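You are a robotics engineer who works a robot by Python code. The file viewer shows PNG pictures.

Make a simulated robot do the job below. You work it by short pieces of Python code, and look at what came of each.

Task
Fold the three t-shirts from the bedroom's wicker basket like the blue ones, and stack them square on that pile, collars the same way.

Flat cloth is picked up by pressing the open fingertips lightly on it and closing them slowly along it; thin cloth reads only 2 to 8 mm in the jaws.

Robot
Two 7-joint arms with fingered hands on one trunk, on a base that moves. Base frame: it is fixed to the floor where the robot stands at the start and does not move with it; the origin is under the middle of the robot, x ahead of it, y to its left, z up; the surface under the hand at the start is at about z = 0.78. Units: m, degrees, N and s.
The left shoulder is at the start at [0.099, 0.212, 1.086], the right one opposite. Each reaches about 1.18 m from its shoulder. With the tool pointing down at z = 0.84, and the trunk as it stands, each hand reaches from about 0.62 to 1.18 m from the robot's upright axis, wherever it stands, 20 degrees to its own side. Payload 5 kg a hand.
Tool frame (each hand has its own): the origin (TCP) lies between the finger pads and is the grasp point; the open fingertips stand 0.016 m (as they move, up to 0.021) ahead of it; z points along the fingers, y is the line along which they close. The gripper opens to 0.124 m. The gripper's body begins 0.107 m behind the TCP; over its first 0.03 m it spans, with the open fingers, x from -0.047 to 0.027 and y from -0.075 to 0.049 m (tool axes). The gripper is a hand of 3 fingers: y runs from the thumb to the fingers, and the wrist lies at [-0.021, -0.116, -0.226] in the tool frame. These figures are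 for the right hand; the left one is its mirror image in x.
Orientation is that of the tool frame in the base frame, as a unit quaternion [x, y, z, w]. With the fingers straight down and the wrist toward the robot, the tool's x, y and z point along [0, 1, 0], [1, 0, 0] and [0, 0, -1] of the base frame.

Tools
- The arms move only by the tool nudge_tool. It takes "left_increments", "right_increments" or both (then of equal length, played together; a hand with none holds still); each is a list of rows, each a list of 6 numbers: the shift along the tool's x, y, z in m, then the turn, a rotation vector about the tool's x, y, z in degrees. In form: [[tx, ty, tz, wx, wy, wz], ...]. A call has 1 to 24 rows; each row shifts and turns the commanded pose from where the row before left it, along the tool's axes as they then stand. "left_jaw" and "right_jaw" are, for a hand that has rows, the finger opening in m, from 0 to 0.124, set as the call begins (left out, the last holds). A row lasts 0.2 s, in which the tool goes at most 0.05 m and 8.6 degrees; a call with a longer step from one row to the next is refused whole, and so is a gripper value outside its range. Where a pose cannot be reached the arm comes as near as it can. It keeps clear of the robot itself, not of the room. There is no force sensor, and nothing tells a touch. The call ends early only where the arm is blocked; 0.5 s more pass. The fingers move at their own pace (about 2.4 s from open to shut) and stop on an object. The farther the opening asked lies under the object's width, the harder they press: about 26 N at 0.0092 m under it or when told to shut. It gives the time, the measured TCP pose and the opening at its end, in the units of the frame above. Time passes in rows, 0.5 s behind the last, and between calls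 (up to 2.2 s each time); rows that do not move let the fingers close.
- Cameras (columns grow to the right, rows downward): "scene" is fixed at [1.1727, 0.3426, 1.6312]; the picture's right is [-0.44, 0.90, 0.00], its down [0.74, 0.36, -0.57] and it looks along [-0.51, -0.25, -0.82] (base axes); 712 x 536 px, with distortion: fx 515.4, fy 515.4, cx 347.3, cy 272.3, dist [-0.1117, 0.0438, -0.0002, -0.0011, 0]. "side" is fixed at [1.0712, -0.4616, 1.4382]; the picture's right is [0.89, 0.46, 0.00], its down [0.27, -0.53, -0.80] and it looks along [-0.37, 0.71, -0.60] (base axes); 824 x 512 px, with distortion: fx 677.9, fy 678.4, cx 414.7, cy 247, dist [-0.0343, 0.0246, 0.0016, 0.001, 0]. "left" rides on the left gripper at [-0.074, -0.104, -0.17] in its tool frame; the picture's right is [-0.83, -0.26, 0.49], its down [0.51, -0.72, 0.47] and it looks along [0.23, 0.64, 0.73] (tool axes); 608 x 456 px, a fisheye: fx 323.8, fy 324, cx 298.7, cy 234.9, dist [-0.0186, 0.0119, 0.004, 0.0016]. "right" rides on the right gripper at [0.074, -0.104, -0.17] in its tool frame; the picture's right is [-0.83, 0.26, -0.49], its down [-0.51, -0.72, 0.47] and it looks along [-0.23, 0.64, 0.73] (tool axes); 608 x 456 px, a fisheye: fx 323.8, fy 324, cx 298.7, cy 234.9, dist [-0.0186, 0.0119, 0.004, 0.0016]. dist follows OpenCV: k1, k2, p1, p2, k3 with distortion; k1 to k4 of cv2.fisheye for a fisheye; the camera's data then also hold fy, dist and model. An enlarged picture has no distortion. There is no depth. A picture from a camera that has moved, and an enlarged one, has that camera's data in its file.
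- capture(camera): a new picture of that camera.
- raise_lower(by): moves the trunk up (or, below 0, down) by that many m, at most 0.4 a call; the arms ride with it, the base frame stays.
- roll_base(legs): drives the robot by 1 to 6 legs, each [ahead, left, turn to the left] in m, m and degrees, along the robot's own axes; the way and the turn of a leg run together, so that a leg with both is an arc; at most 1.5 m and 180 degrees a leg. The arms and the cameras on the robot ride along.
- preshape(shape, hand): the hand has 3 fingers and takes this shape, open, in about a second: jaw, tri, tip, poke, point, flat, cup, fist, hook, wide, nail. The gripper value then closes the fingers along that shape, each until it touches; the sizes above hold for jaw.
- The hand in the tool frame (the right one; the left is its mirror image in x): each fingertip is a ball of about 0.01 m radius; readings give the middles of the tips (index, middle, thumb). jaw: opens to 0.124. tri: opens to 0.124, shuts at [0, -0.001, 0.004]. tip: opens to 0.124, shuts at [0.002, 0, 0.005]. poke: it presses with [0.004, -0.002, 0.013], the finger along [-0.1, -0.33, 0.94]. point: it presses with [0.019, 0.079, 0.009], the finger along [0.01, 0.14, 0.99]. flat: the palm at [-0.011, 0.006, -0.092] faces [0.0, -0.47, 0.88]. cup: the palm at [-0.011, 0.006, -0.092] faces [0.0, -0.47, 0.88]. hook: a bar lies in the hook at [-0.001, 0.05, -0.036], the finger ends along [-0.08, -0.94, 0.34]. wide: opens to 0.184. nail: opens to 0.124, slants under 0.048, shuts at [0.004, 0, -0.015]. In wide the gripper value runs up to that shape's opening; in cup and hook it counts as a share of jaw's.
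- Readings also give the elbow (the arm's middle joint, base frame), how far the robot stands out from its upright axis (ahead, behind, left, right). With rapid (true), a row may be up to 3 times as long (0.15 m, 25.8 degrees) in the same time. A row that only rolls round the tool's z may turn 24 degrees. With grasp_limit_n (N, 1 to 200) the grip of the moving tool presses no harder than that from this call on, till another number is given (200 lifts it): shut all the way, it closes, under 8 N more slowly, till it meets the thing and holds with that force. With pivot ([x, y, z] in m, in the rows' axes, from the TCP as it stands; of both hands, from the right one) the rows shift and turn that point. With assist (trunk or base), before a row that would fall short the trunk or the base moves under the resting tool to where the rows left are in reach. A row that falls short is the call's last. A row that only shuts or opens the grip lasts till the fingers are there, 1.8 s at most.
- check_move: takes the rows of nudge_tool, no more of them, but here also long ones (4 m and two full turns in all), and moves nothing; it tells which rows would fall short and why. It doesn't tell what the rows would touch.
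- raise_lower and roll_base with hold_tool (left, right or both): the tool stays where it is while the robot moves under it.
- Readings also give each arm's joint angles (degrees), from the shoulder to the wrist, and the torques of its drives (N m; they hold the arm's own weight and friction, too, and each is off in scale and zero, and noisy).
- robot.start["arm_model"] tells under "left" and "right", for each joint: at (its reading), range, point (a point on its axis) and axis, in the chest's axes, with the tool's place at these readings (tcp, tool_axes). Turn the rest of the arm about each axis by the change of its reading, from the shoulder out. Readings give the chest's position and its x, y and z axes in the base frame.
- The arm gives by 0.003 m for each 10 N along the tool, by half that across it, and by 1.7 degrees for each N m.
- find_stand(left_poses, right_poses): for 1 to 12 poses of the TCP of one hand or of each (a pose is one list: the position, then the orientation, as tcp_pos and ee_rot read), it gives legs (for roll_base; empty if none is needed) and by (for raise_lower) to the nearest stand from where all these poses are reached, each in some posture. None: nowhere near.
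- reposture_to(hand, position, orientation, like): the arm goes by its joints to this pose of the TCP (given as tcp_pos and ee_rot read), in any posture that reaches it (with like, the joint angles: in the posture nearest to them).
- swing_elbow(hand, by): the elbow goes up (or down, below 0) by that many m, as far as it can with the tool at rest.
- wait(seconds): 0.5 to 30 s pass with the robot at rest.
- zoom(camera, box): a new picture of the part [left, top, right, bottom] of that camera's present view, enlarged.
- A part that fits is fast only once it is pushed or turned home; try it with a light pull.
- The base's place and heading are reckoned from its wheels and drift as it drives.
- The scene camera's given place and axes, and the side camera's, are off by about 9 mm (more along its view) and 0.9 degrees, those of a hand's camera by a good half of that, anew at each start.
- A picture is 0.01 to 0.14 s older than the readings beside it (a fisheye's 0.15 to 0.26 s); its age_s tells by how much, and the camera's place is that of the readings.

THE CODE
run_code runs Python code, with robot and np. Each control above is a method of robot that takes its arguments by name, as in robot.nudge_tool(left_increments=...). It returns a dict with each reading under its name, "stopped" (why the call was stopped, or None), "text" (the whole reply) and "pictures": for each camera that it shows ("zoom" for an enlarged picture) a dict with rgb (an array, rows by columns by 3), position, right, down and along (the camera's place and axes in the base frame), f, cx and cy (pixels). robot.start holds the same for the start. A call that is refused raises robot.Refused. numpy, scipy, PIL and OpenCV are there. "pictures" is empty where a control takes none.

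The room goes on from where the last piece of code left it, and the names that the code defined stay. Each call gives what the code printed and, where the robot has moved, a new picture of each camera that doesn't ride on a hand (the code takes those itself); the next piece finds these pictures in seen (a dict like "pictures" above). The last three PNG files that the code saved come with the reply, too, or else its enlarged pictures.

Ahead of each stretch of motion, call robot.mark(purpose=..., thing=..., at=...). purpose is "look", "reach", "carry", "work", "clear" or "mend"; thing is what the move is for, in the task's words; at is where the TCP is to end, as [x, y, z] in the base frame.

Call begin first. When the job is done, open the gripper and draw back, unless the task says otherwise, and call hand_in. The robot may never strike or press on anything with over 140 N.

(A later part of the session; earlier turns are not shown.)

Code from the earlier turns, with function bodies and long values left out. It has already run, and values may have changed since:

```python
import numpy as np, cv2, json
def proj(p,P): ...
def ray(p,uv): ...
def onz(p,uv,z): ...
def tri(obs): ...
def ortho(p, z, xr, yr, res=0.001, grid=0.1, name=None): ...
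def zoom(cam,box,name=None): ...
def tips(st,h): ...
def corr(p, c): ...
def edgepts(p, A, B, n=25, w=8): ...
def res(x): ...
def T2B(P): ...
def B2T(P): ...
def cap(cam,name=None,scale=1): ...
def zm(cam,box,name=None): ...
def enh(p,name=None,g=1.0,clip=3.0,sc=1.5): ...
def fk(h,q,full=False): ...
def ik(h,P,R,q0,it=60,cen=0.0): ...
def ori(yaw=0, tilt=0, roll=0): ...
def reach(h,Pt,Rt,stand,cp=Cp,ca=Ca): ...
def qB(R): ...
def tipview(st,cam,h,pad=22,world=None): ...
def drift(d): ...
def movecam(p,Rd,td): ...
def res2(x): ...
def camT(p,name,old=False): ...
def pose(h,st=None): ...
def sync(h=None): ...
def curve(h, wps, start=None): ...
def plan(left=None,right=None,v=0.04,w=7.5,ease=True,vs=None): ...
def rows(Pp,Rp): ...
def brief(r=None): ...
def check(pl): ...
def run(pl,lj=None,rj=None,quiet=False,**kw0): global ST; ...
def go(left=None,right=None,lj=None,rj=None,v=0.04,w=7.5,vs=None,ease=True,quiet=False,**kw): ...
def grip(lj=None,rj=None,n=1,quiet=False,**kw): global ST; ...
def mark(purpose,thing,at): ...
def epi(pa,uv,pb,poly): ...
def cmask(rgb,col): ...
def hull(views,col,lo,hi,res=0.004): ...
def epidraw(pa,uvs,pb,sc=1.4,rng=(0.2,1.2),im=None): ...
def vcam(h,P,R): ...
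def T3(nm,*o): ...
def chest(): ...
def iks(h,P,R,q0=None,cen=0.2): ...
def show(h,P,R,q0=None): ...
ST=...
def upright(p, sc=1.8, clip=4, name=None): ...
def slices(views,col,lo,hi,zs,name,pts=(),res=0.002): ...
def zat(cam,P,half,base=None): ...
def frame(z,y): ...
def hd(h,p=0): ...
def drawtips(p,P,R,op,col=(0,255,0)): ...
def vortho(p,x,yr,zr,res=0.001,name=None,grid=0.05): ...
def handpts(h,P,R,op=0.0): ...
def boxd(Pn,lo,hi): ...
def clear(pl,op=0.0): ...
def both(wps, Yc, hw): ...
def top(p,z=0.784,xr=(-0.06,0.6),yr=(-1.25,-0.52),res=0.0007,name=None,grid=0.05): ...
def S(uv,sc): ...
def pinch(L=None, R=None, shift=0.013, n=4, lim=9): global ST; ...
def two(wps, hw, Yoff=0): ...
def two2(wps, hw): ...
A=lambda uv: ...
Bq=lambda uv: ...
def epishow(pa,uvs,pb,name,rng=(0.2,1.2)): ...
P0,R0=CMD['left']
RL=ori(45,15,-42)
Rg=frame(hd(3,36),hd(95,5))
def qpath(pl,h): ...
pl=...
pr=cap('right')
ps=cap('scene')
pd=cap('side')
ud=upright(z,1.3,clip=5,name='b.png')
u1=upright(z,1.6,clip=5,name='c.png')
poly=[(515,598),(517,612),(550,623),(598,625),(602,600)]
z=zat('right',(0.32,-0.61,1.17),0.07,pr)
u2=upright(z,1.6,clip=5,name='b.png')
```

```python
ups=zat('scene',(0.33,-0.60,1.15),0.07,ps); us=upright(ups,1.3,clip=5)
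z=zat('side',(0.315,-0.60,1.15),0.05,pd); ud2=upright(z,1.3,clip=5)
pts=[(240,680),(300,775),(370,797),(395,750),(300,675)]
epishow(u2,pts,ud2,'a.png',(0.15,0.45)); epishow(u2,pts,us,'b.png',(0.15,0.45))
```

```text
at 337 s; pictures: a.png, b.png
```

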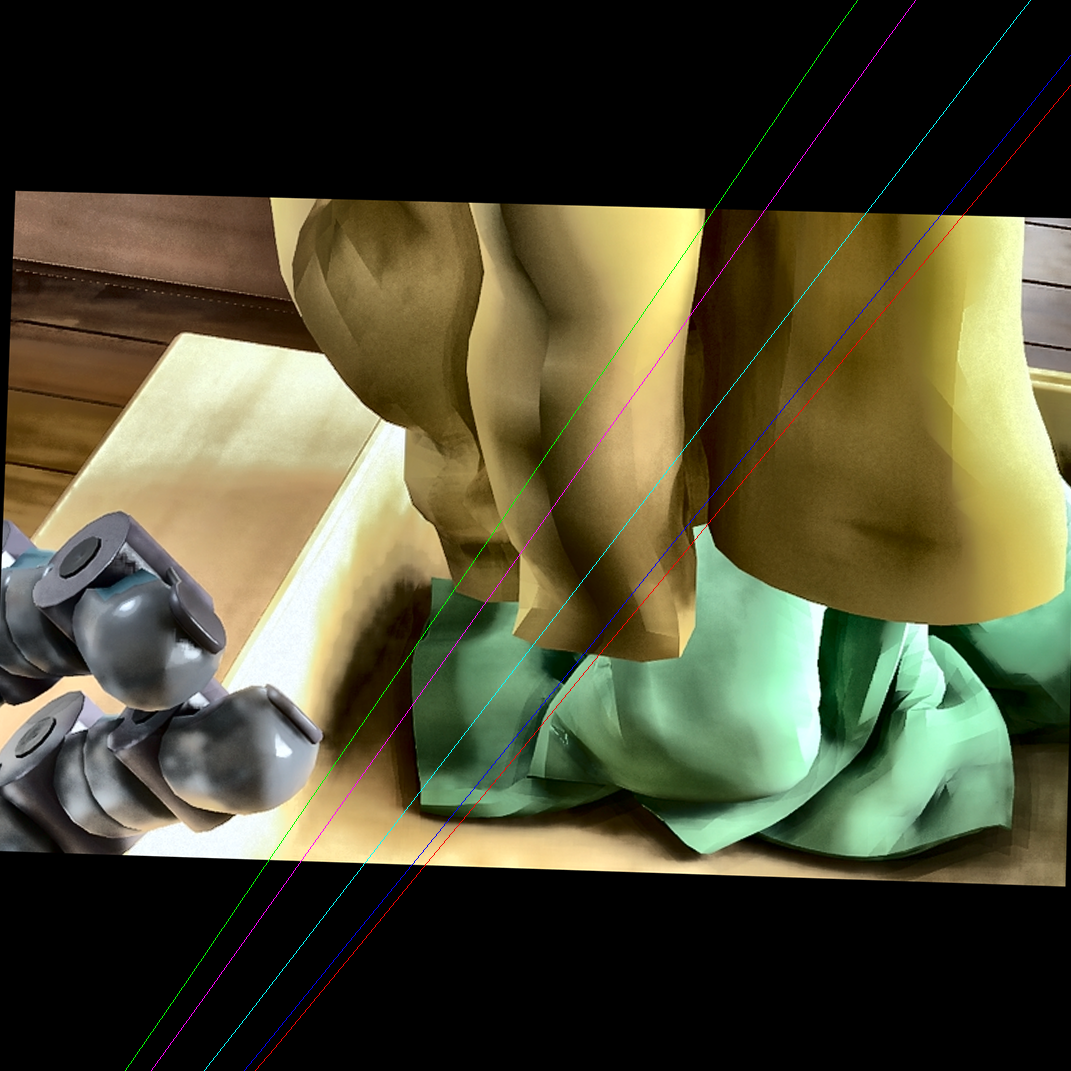

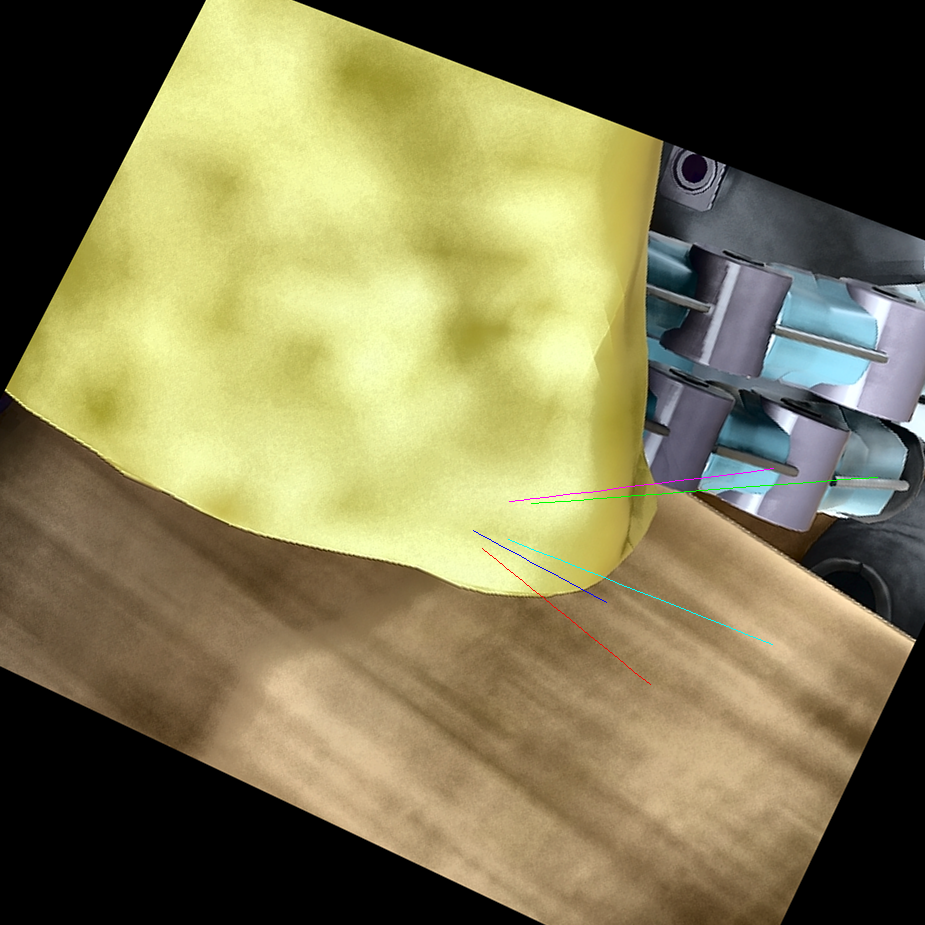

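```python
Bc=T3('B',(u2,(243,678)),(ud2,(455,590)))
print(epi(u2,(300,675),ud2,[(455,590),(480,599),(518,602)]))
for uv in [(240,685),(262,735),(300,775),(370,797),(395,750),(300,675),(480,785),(600,748)]: print(uv,onz(u2,uv,Bc[2]).round(3))
# seam above the corner, from its outline in the side view against the hand view
edge=[(455,590),(435,525),(408,498),(405,430),(360,400),(310,340),(292,280)]
for uv in [(250,640),(262,612),(290,445),(277,300)]: print('seam',uv,epi(u2,uv,ud2,edge))
```

```text
B [ 0.299 -0.591  1.131] [0.0, 0.0] d=0.376
(array([ 0.30563749, -0.59481174,  1.13349843]), [0.0, 0.0])
(240, 685) [[ 0.3   -0.589  1.131]]
(262, 735) [[ 0.308 -0.584  1.131]]
(300, 775) [[ 0.318 -0.581  1.131]]
(370, 797) [[ 0.328 -0.584  1.131]]
(395, 750) [[ 0.324 -0.595  1.131]]
(300, 675) [[ 0.304 -0.597  1.131]]
(480, 785) [[ 0.338 -0.598  1.131]]
(600, 748) [[ 0.345 -0.615  1.131]]
seam (250, 640) (array([ 0.29826426, -0.59222855,  1.1370995 ]), [0.0, 0.0])
seam (262, 612) (array([ 0.29826819, -0.59430738,  1.14113861]), [0.0, 0.0])
seam (290, 445) (array([ 0.29409936, -0.60193759,  1.16815985]), [0.0, 0.0])
seam (277, 300) (array([ 0.28323997, -0.60929588,  1.18731018]), [0.0, 0.0])
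at 337 s; pictures: none, as the robot has not moved
```

```python
Rg=frame(hd(9,38),(-0.17,0.96,0.15)); G=np.array([0.313,-0.592,1.145]); zz=Rg.apply([0,0,1])
pl=plan(right=[(G-0.042*zz+np.array([0,-0.004,0]),Rg),(G,Rg)],vs=[0.03,0.018]); check(pl); run(pl)
pr=cap('right'); z=zat('right',G,0.05,pr); u2=upright(z,1.4,clip=5,name='a.png')
z=zat('side',G,0.05,pd); ud2=upright(z,1.2,clip=5,name='b.png')
z=zat('scene',G,0.05,ps); us=upright(z,1.2,clip=5,name='c.png')
```

```text
check: every row is in reach
right fingertips at the last pose, as now bent (base frame): [[0.859, -0.061, 1.145], [0.847, -0.069, 1.163], [0.876, -0.108, 1.145]]
t=338.5 stop=None
 left p=[ 0.3197 -0.6139  1.5054] err=[-0.3  1.1  0.4] 0.1deg open=0.0001 q=[ 146   34  -70   94   52 -103  110] el=[-0.05 -0.29  1.39]
 right p=[ 0.3113 -0.5923  1.1452] err=[-1.7 -0.3  0.2] 0.4deg open=0.0294 q=[ 59   2 -31 101 -65  14 -16] el=[-0.16 -0.96  0.79]
at 339 s; pictures: scene, side, a.png, b.png, c.png
```

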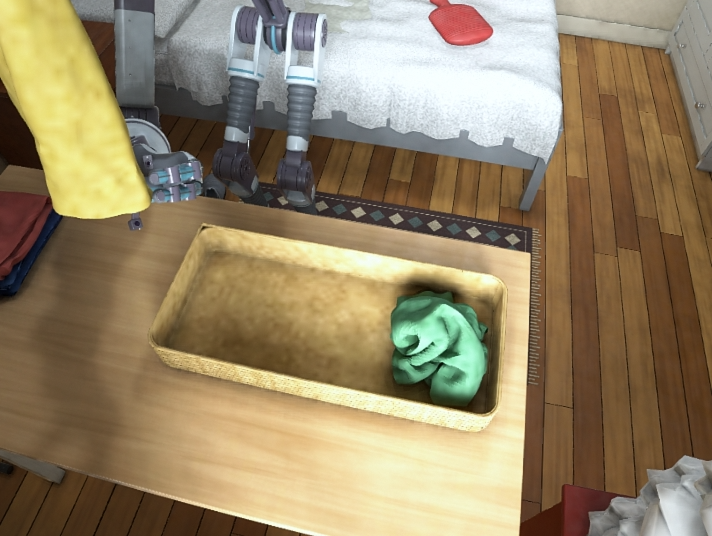

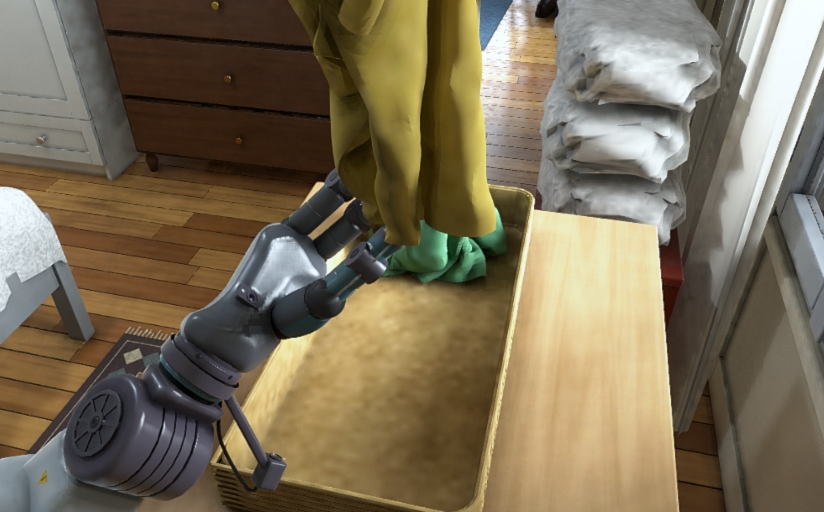

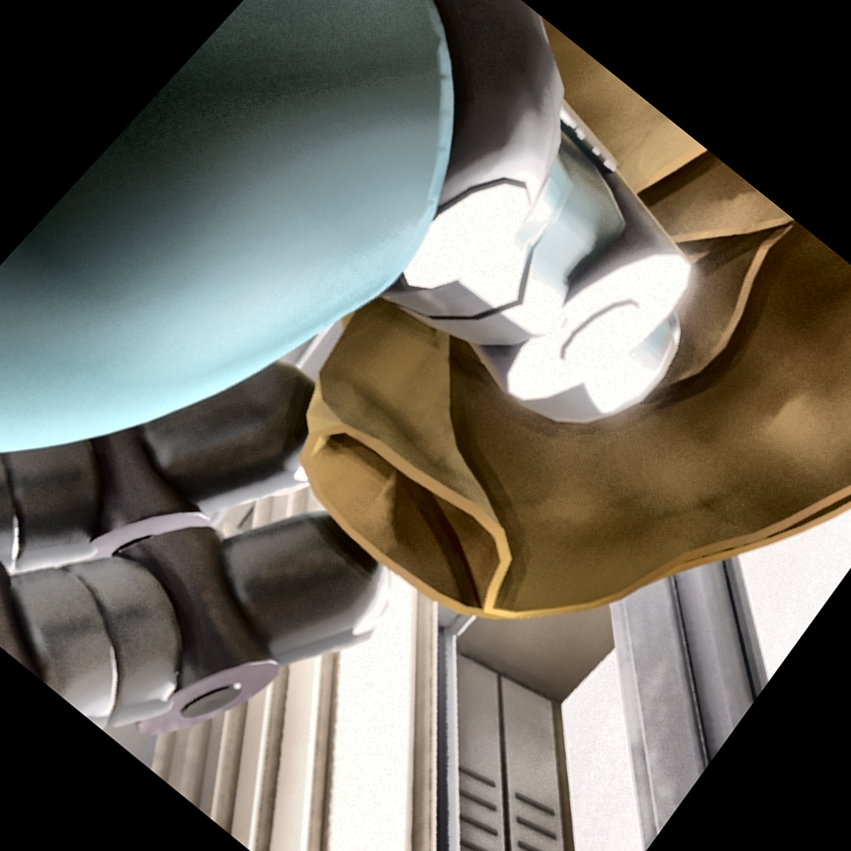

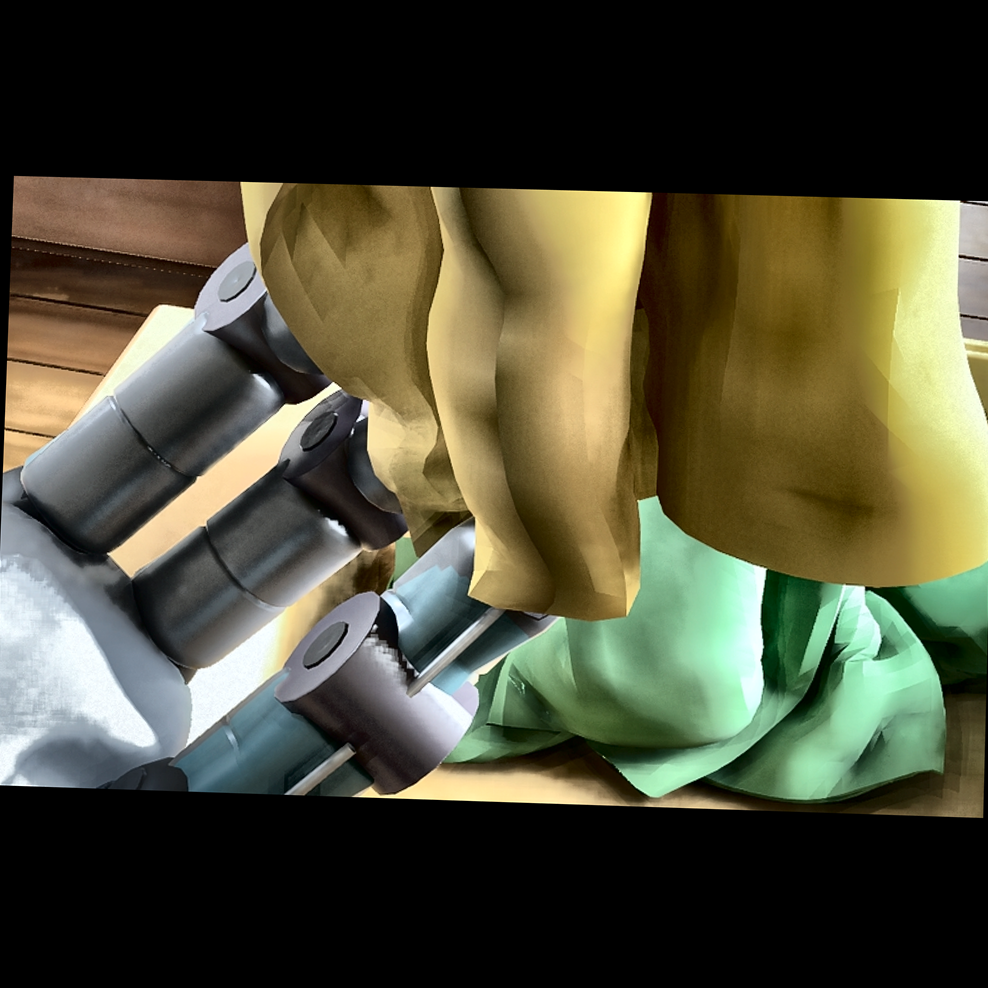

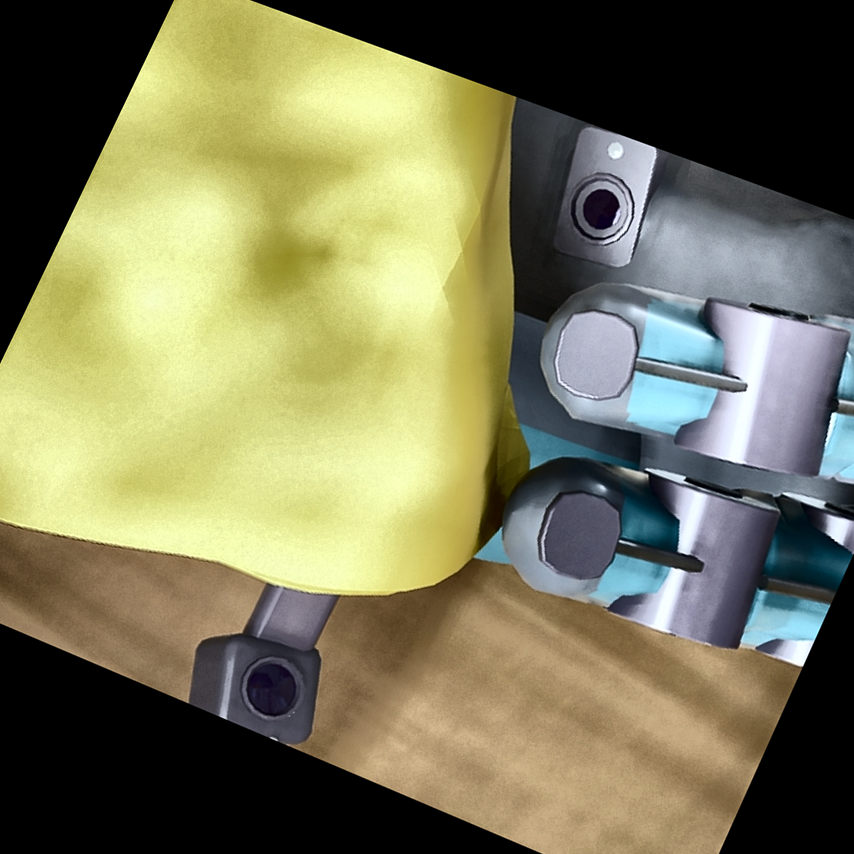

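```python
grip(rj=0.0,n=4,grasp_limit_n=10)
pr=cap('right'); z=zat('right',G,0.05,pr); u2=upright(z,1.2,clip=5,name='a.png')
Rh=ori(0,10,48); print(np.degrees((Rg.inv()*Rh).magnitude()))
pl=plan(left=[((0.31,-0.53,1.44),ori(30,10,-50)),((0.29,-0.46,1.30),ori(12,4,-64)),((0.27,-0.50,1.19),ori(0,0,-75))],
        right=[((0.31,-0.68,1.21),frame(hd(20,-5),hd(90,25))),((0.30,-0.73,1.36),ori(42,22,10)),((0.28,-0.70,1.50),Rh)],v=0.04,w=8.3)
print(len(pl['right'][0])); clear(pl,0.0); check(pl); qpath(pl,'right')
print(np.linalg.norm(pl['left'][0]-pl['right'][0],axis=1).round(2))
```

```text
t=340.8 stop=None
 left p=[ 0.3197 -0.6139  1.5055] err=[-0.3  1.1  0.5] 0.1deg open=0.0001 q=[ 146   34  -70   94   52 -103  110] el=[-0.05 -0.29  1.39]
 right p=[ 0.3117 -0.5915  1.1461] err=[-1.3  0.5  1.1] 0.4deg open=0.0000 q=[ 59   3 -31 101 -65  14 -16] el=[-0.16 -0.96  0.8 ]
167.7218680789985
26
left clear: basket 0.310@25 table 0.380 pile 0.595 arm 0.283 ikerr 0.000 end q [ 91  69 -50 103 125 -34  39]
right clear: basket 0.097@0 table 0.167 pile 0.249 arm 0.039 ikerr 0.000 end q [164  35 -99  91  98 -48  87]
hand-hand 0.177@10
check: every row is in reach
left fingertips at the last pose, as now bent (base frame): [[0.806, -0.011, 1.196], [0.804, -0.006, 1.172], [0.786, -0.013, 1.186]]
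right fingertips at the last pose, as now bent (base frame): [[0.859, -0.188, 1.504], [0.863, -0.205, 1.486], [0.844, -0.197, 1.495]]
[[  59    2  -31  101  -65   15  -16  -16  -96   80    0]
 [  79   27  -54  109  -51  -12   12   -8 -115   93    0]
 [  99   40  -68  114  -19  -17   22   -5 -124  107    0]
 [ 118   44  -80  115   10  -23   31   -5 -127  119    0]
 [ 136   44  -90  112   43  -28   34   -7 -127  130    0]
 [ 148   42  -96  103   81  -33   26   -8 -125  137    0]
 [ 150   38  -93   92  104  -45   26   -8 -123  140    0]
 [ 156   38  -96   92  101  -45   56  -10 -123  143    0]
 [ 163   36  -99   91   98  -48   84  -12 -121  148    0]]
[0.36 0.35 0.33 0.32 0.31 0.29 0.28 0.27 0.26 0.26 0.25 0.25 0.25 0.25
 0.26 0.26 0.27 0.27 0.28 0.29 0.3  0.31 0.32 0.34 0.36 0.37]
at 343 s; pictures: scene, side, a.png
```

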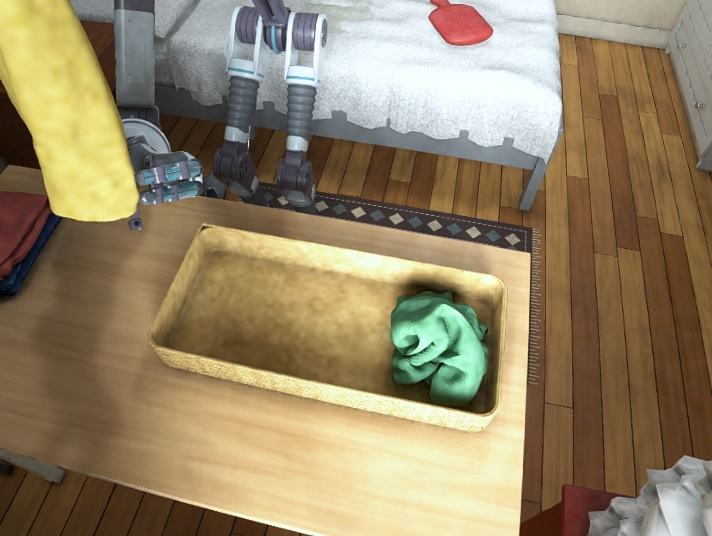

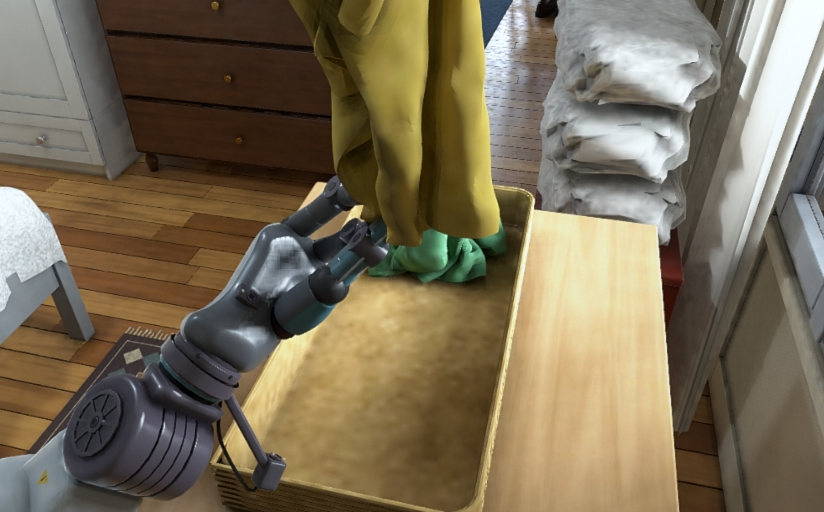

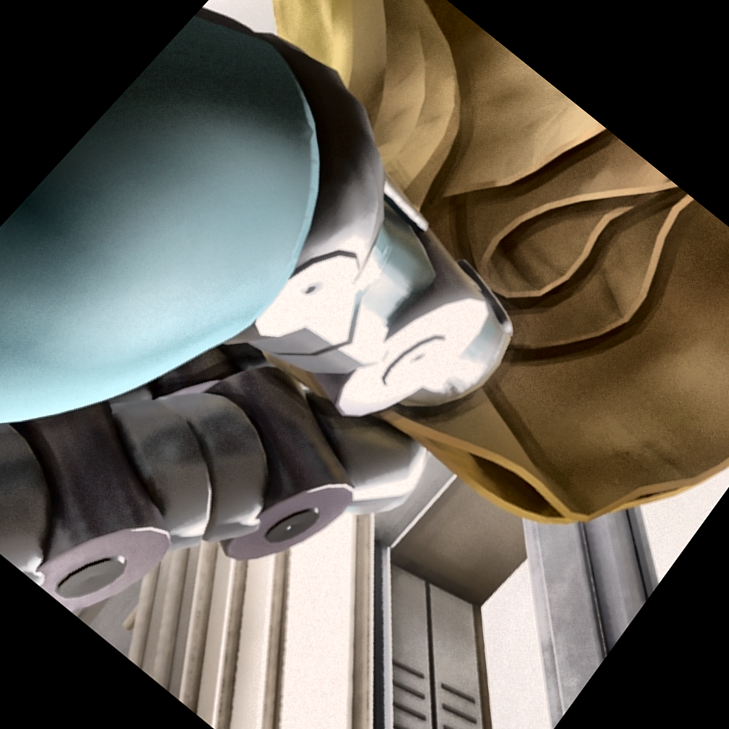

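```python
mark('carry','yellow t-shirt: hang it from the hem corner',(0.28,-0.69,1.485))
Rh=ori(0,10,58)
pl=plan(left=[((0.31,-0.53,1.44),ori(30,10,-50)),((0.29,-0.46,1.30),ori(12,4,-64)),((0.27,-0.51,1.185),ori(0,0,-75))],
        right=[((0.31,-0.68,1.21),frame(hd(25,0),hd(85,35))),((0.30,-0.73,1.35),ori(40,32,15)),((0.28,-0.69,1.485),Rh)],v=0.04,w=8.4)
print(len(pl['right'][0])); clear(pl,0.0); check(pl); run(pl)
pl_=cap('left'); ul=upright(pl_,1.6,name='a.png')
```

```text
26
left clear: basket 0.305@25 table 0.375 pile 0.584 arm 0.279 ikerr 0.000 end q [ 90  69 -50 104 124 -33  40]
right clear: basket 0.097@0 table 0.167 pile 0.246 arm 0.039 ikerr 0.000 end q [152  38 -87  96  86 -47  99]
hand-hand 0.190@10
check: every row is in reach
left fingertips at the last pose, as now bent (base frame): [[0.808, -0.021, 1.191], [0.807, -0.015, 1.167], [0.789, -0.022, 1.181]]
right fingertips at the last pose, as now bent (base frame): [[0.857, -0.179, 1.491], [0.86, -0.193, 1.47], [0.841, -0.186, 1.481]]
t=350.8 stop=None
 left p=[ 0.2687 -0.5092  1.1844] err=[-1.3  0.8 -0.6] 0.2deg open=0.0001 q=[ 88  68 -48 104 122 -34  41] el=[-0.24 -0.1   1.12]
 right p=[ 0.2768 -0.6893  1.4858] err=[-3.2  0.7  0.8] 0.4deg open=0.0000 q=[146  38 -78  97  82 -53  99] el=[-0.07 -1.22  1.38]
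at 351 s; pictures: scene, side, a.png
```

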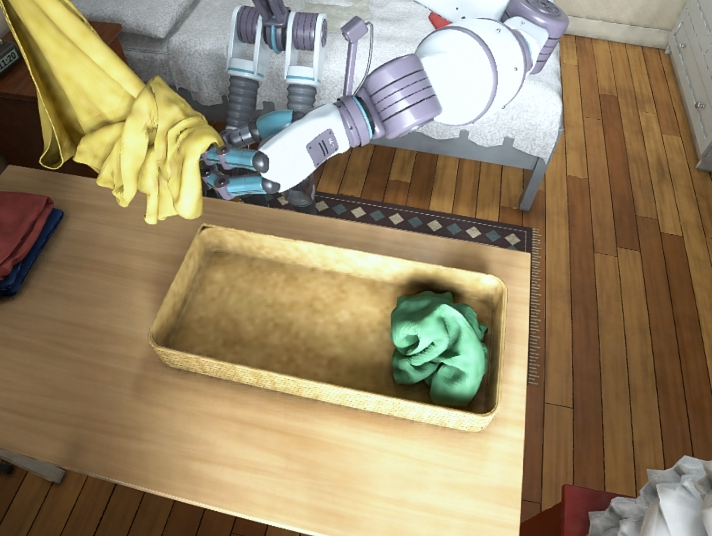

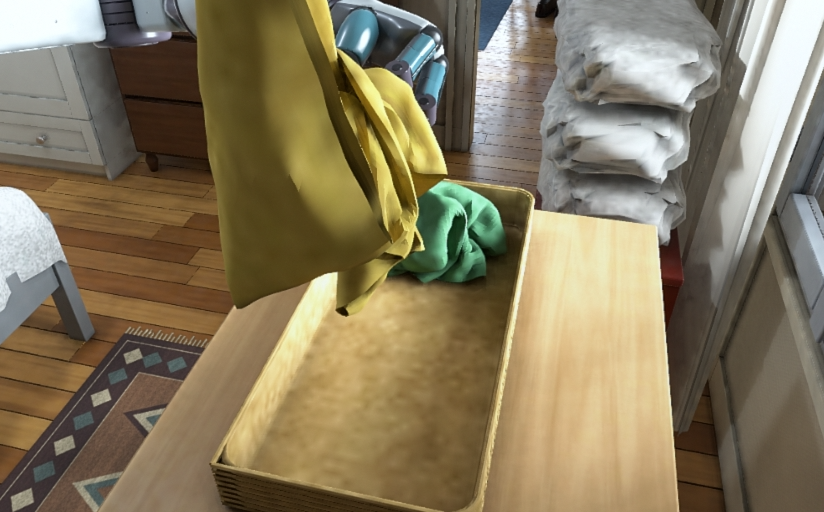

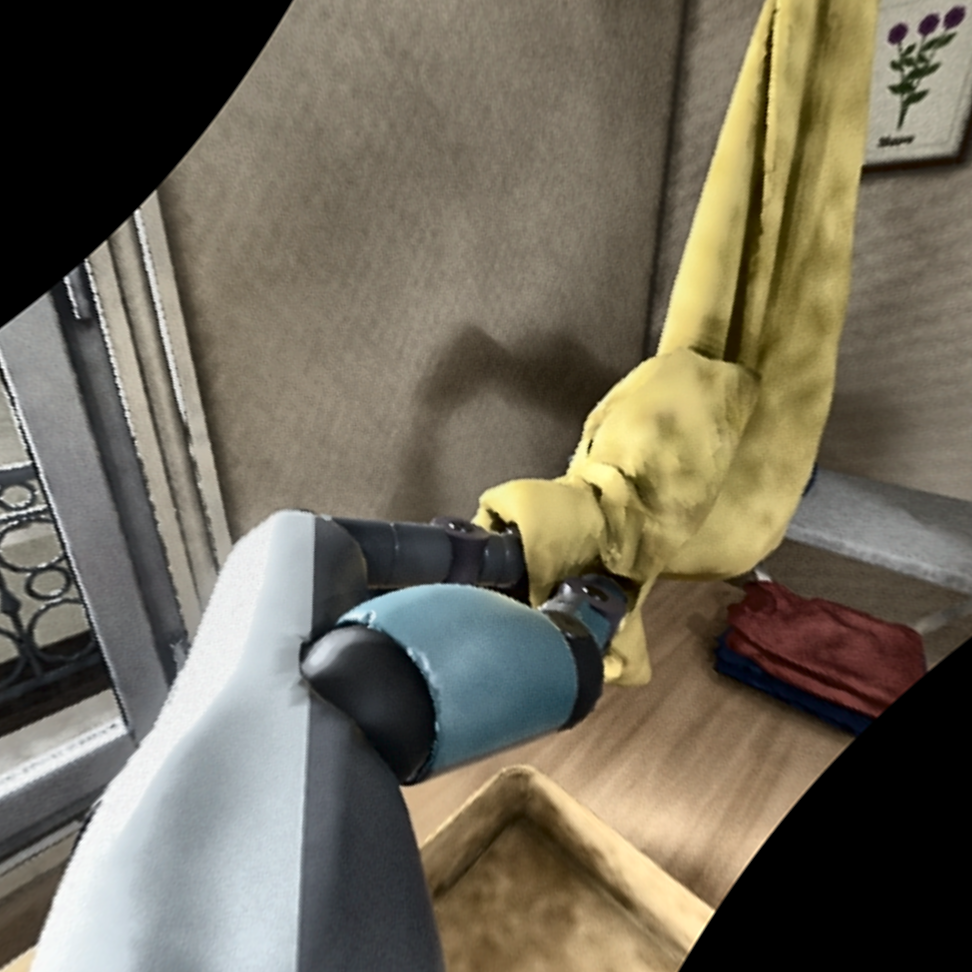

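```python
grip(lj=0.05,n=3,quiet=True)
go(left=[((0.235,-0.465,1.18),ori(0,0,-78))],v=0.02)
robot.wait(seconds=1.0)
pl_=cap('left'); ul=upright(pl_,1.7,name='a.png')
pd=cap('side'); enh(pd,'b.png',sc=1.5)
ps=cap('scene'); z=zm('scene',[0,0,260,300]); enh(z,'c.png',sc=1.5)
```

```text
t=356.2 stop=None
 left p=[ 0.2343 -0.464   1.1782] err=[-0.7  1.  -1.8] 0.3deg open=0.0480 q=[ 78  74 -40 105 135 -34  30] el=[-0.29 -0.08  1.12]
 right p=[ 0.2772 -0.6892  1.4858] err=[-2.8  0.8  0.8] 0.4deg open=0.0000 q=[146  38 -78  97  82 -53  99] el=[-0.07 -1.22  1.38]
at 361 s; pictures: scene, side, a.png, b.png, c.png
```

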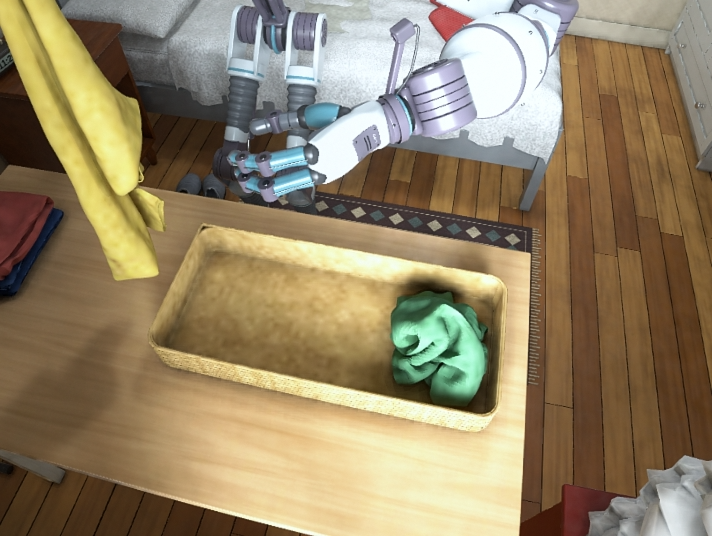

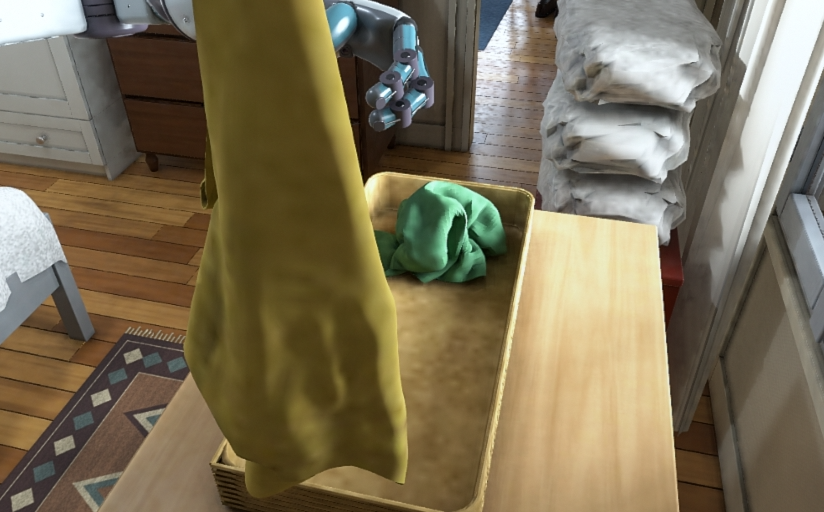

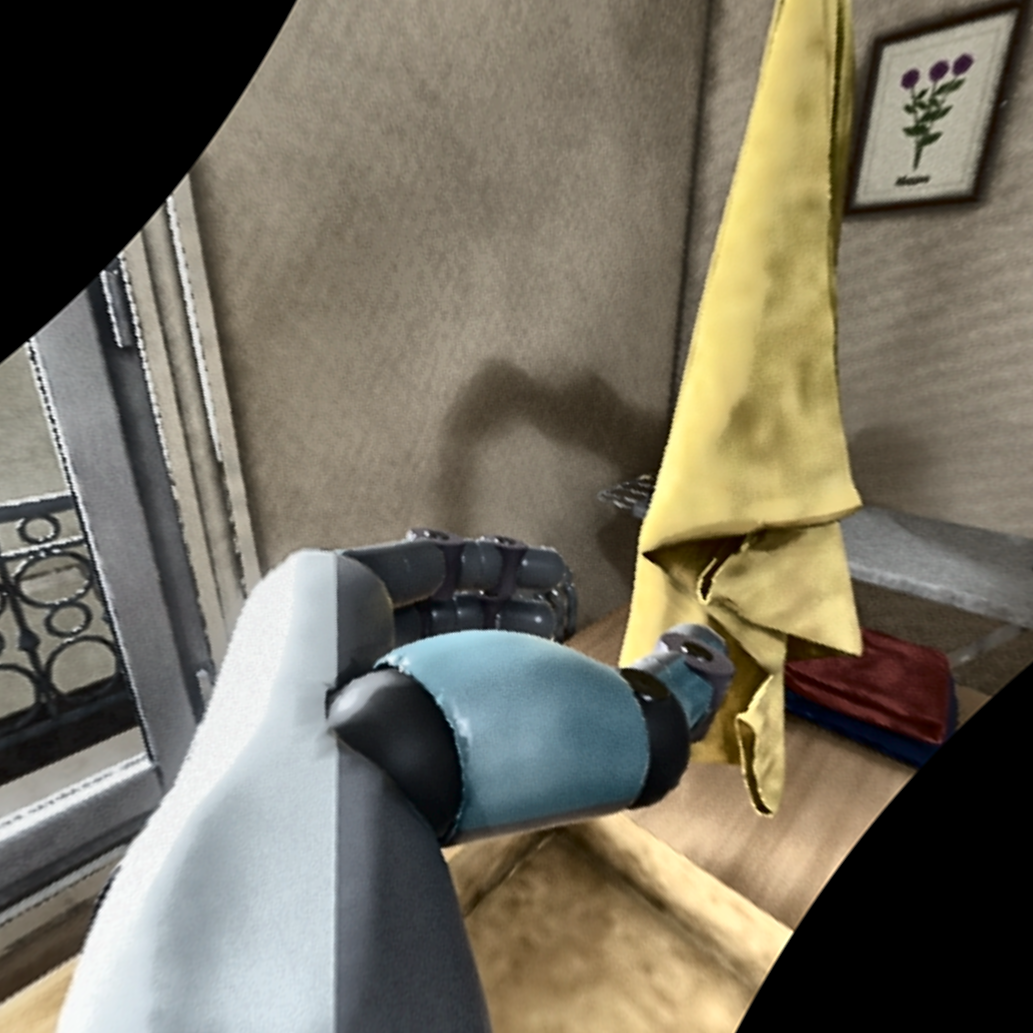

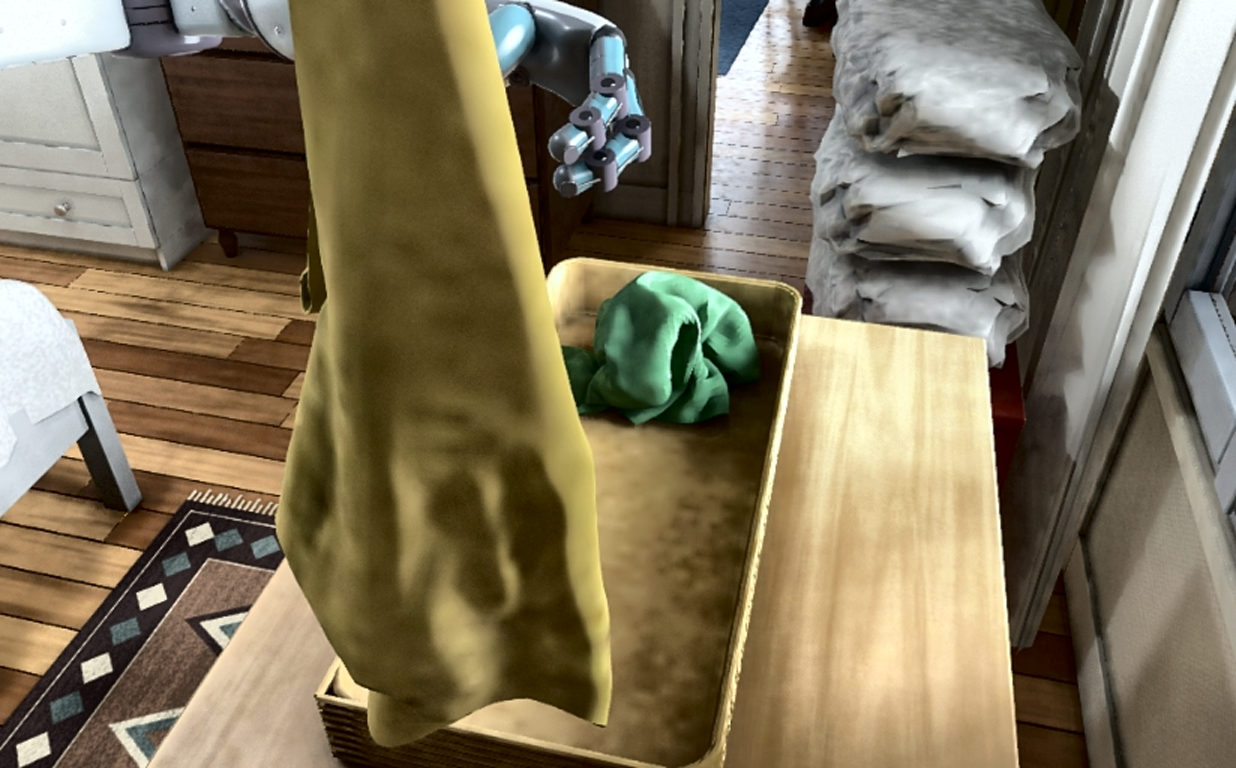

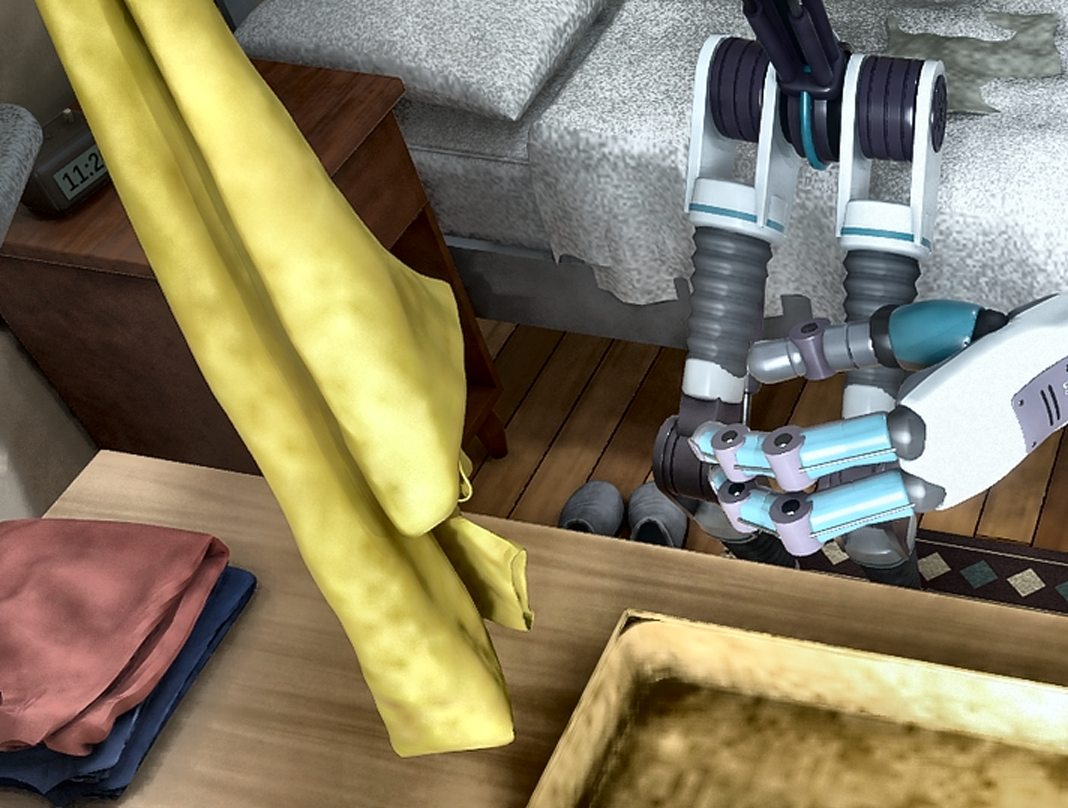

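```python
z=zm('side',[215,395,435,512]); enh(z,'a.png',sc=1.5,clip=5); zd=z
z=zat('left',(0.27,-0.68,0.97),0.10,pl_); u1=upright(z,1.5,clip=5,name='b.png')
z=zm('scene',[85,190,185,295]); enh(z,'c.png',sc=1.4,clip=5); zs=z
```

```text
at 366 s; pictures: a.png, b.png, c.png
```

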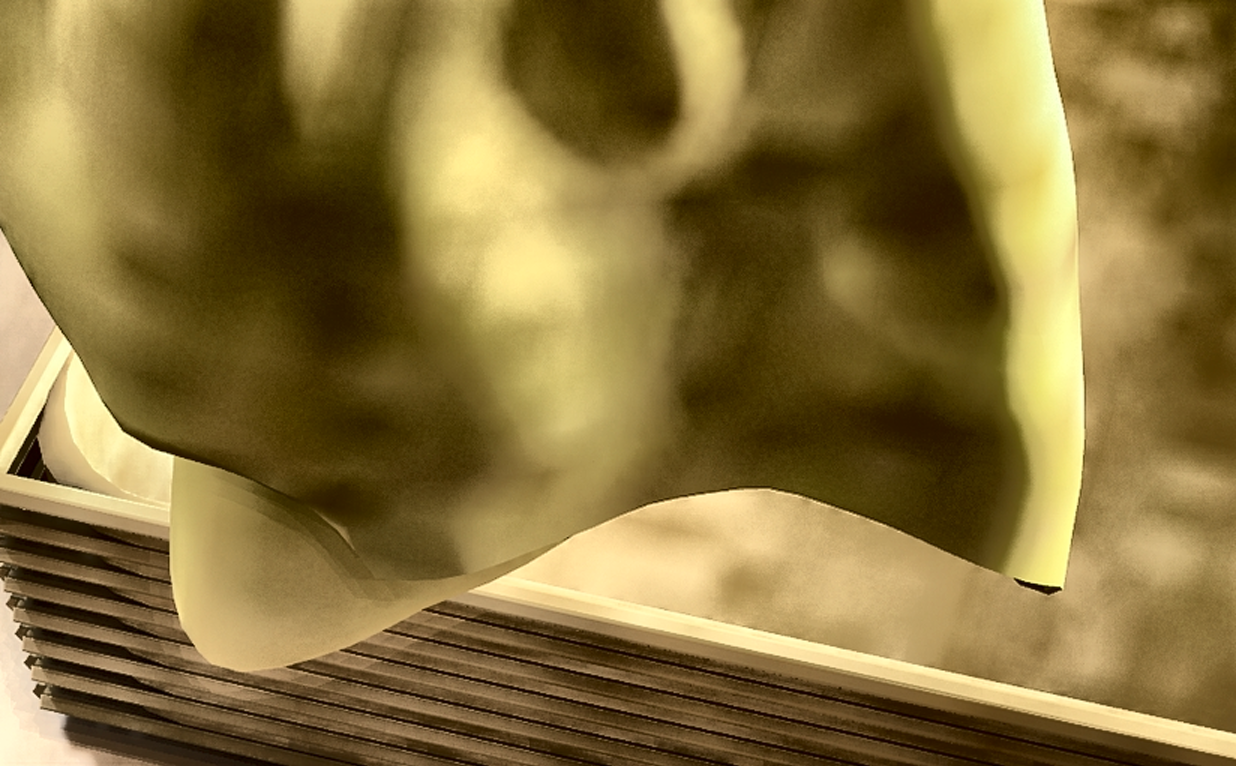

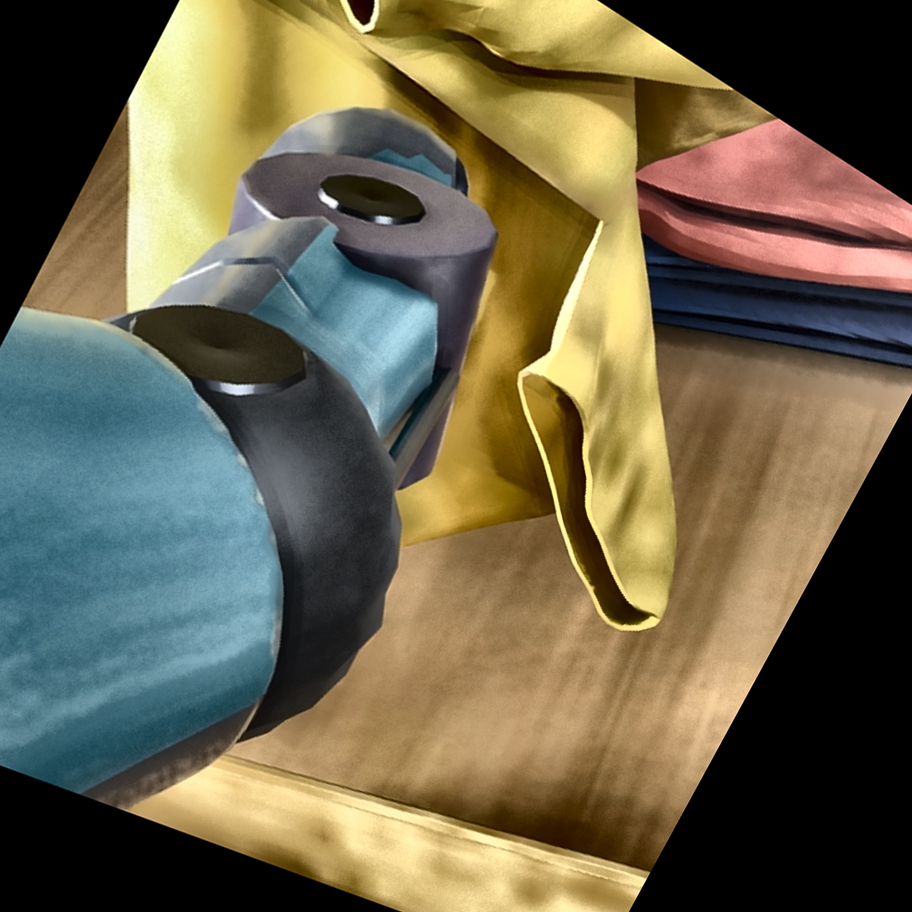

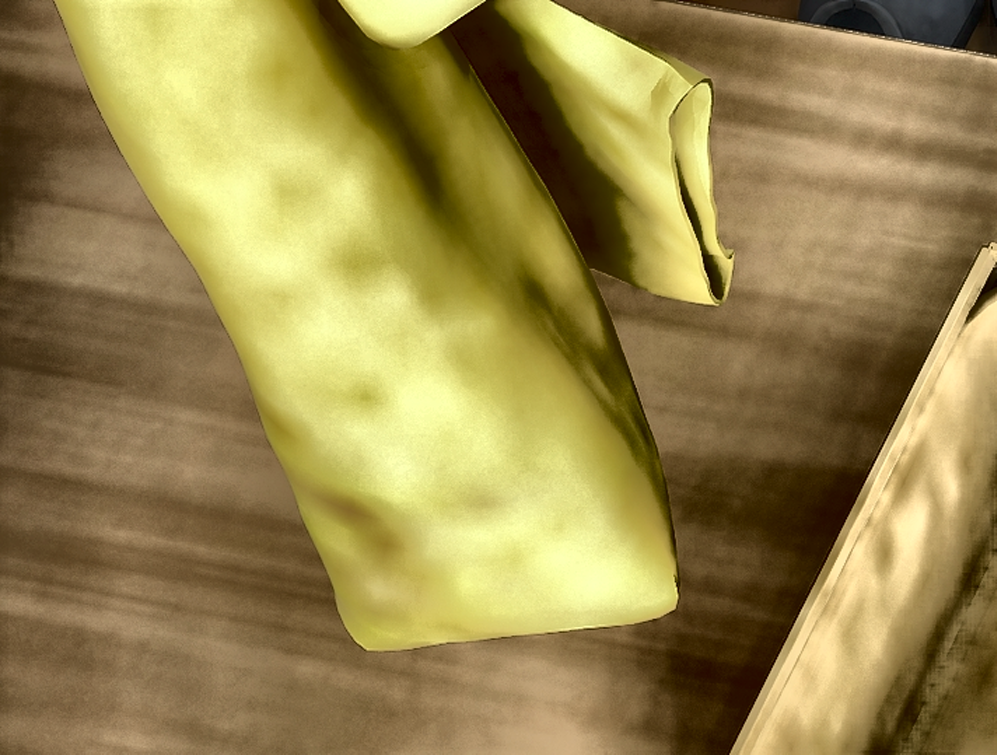

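```python
pr=cap('right'); hold=pose('right')[0]
z=zat('right',hold+np.array([0,0.01,-0.04]),0.07,pr); u1=upright(z,1.5,clip=5,name='a.png')
ur=upright(pr,1.5,name='b.png')
z=zat('left',hold+np.array([0,0.0,-0.08]),0.10,pl_); u2=upright(z,1.5,clip=5,name='c.png'); print(pr['position'],pl_['position'])
```

```text
[ 0.14765407 -0.77612183  1.63067734] [ 0.12802812 -0.30860841  1.28781589]
at 369 s; pictures: a.png, b.png, c.png
```

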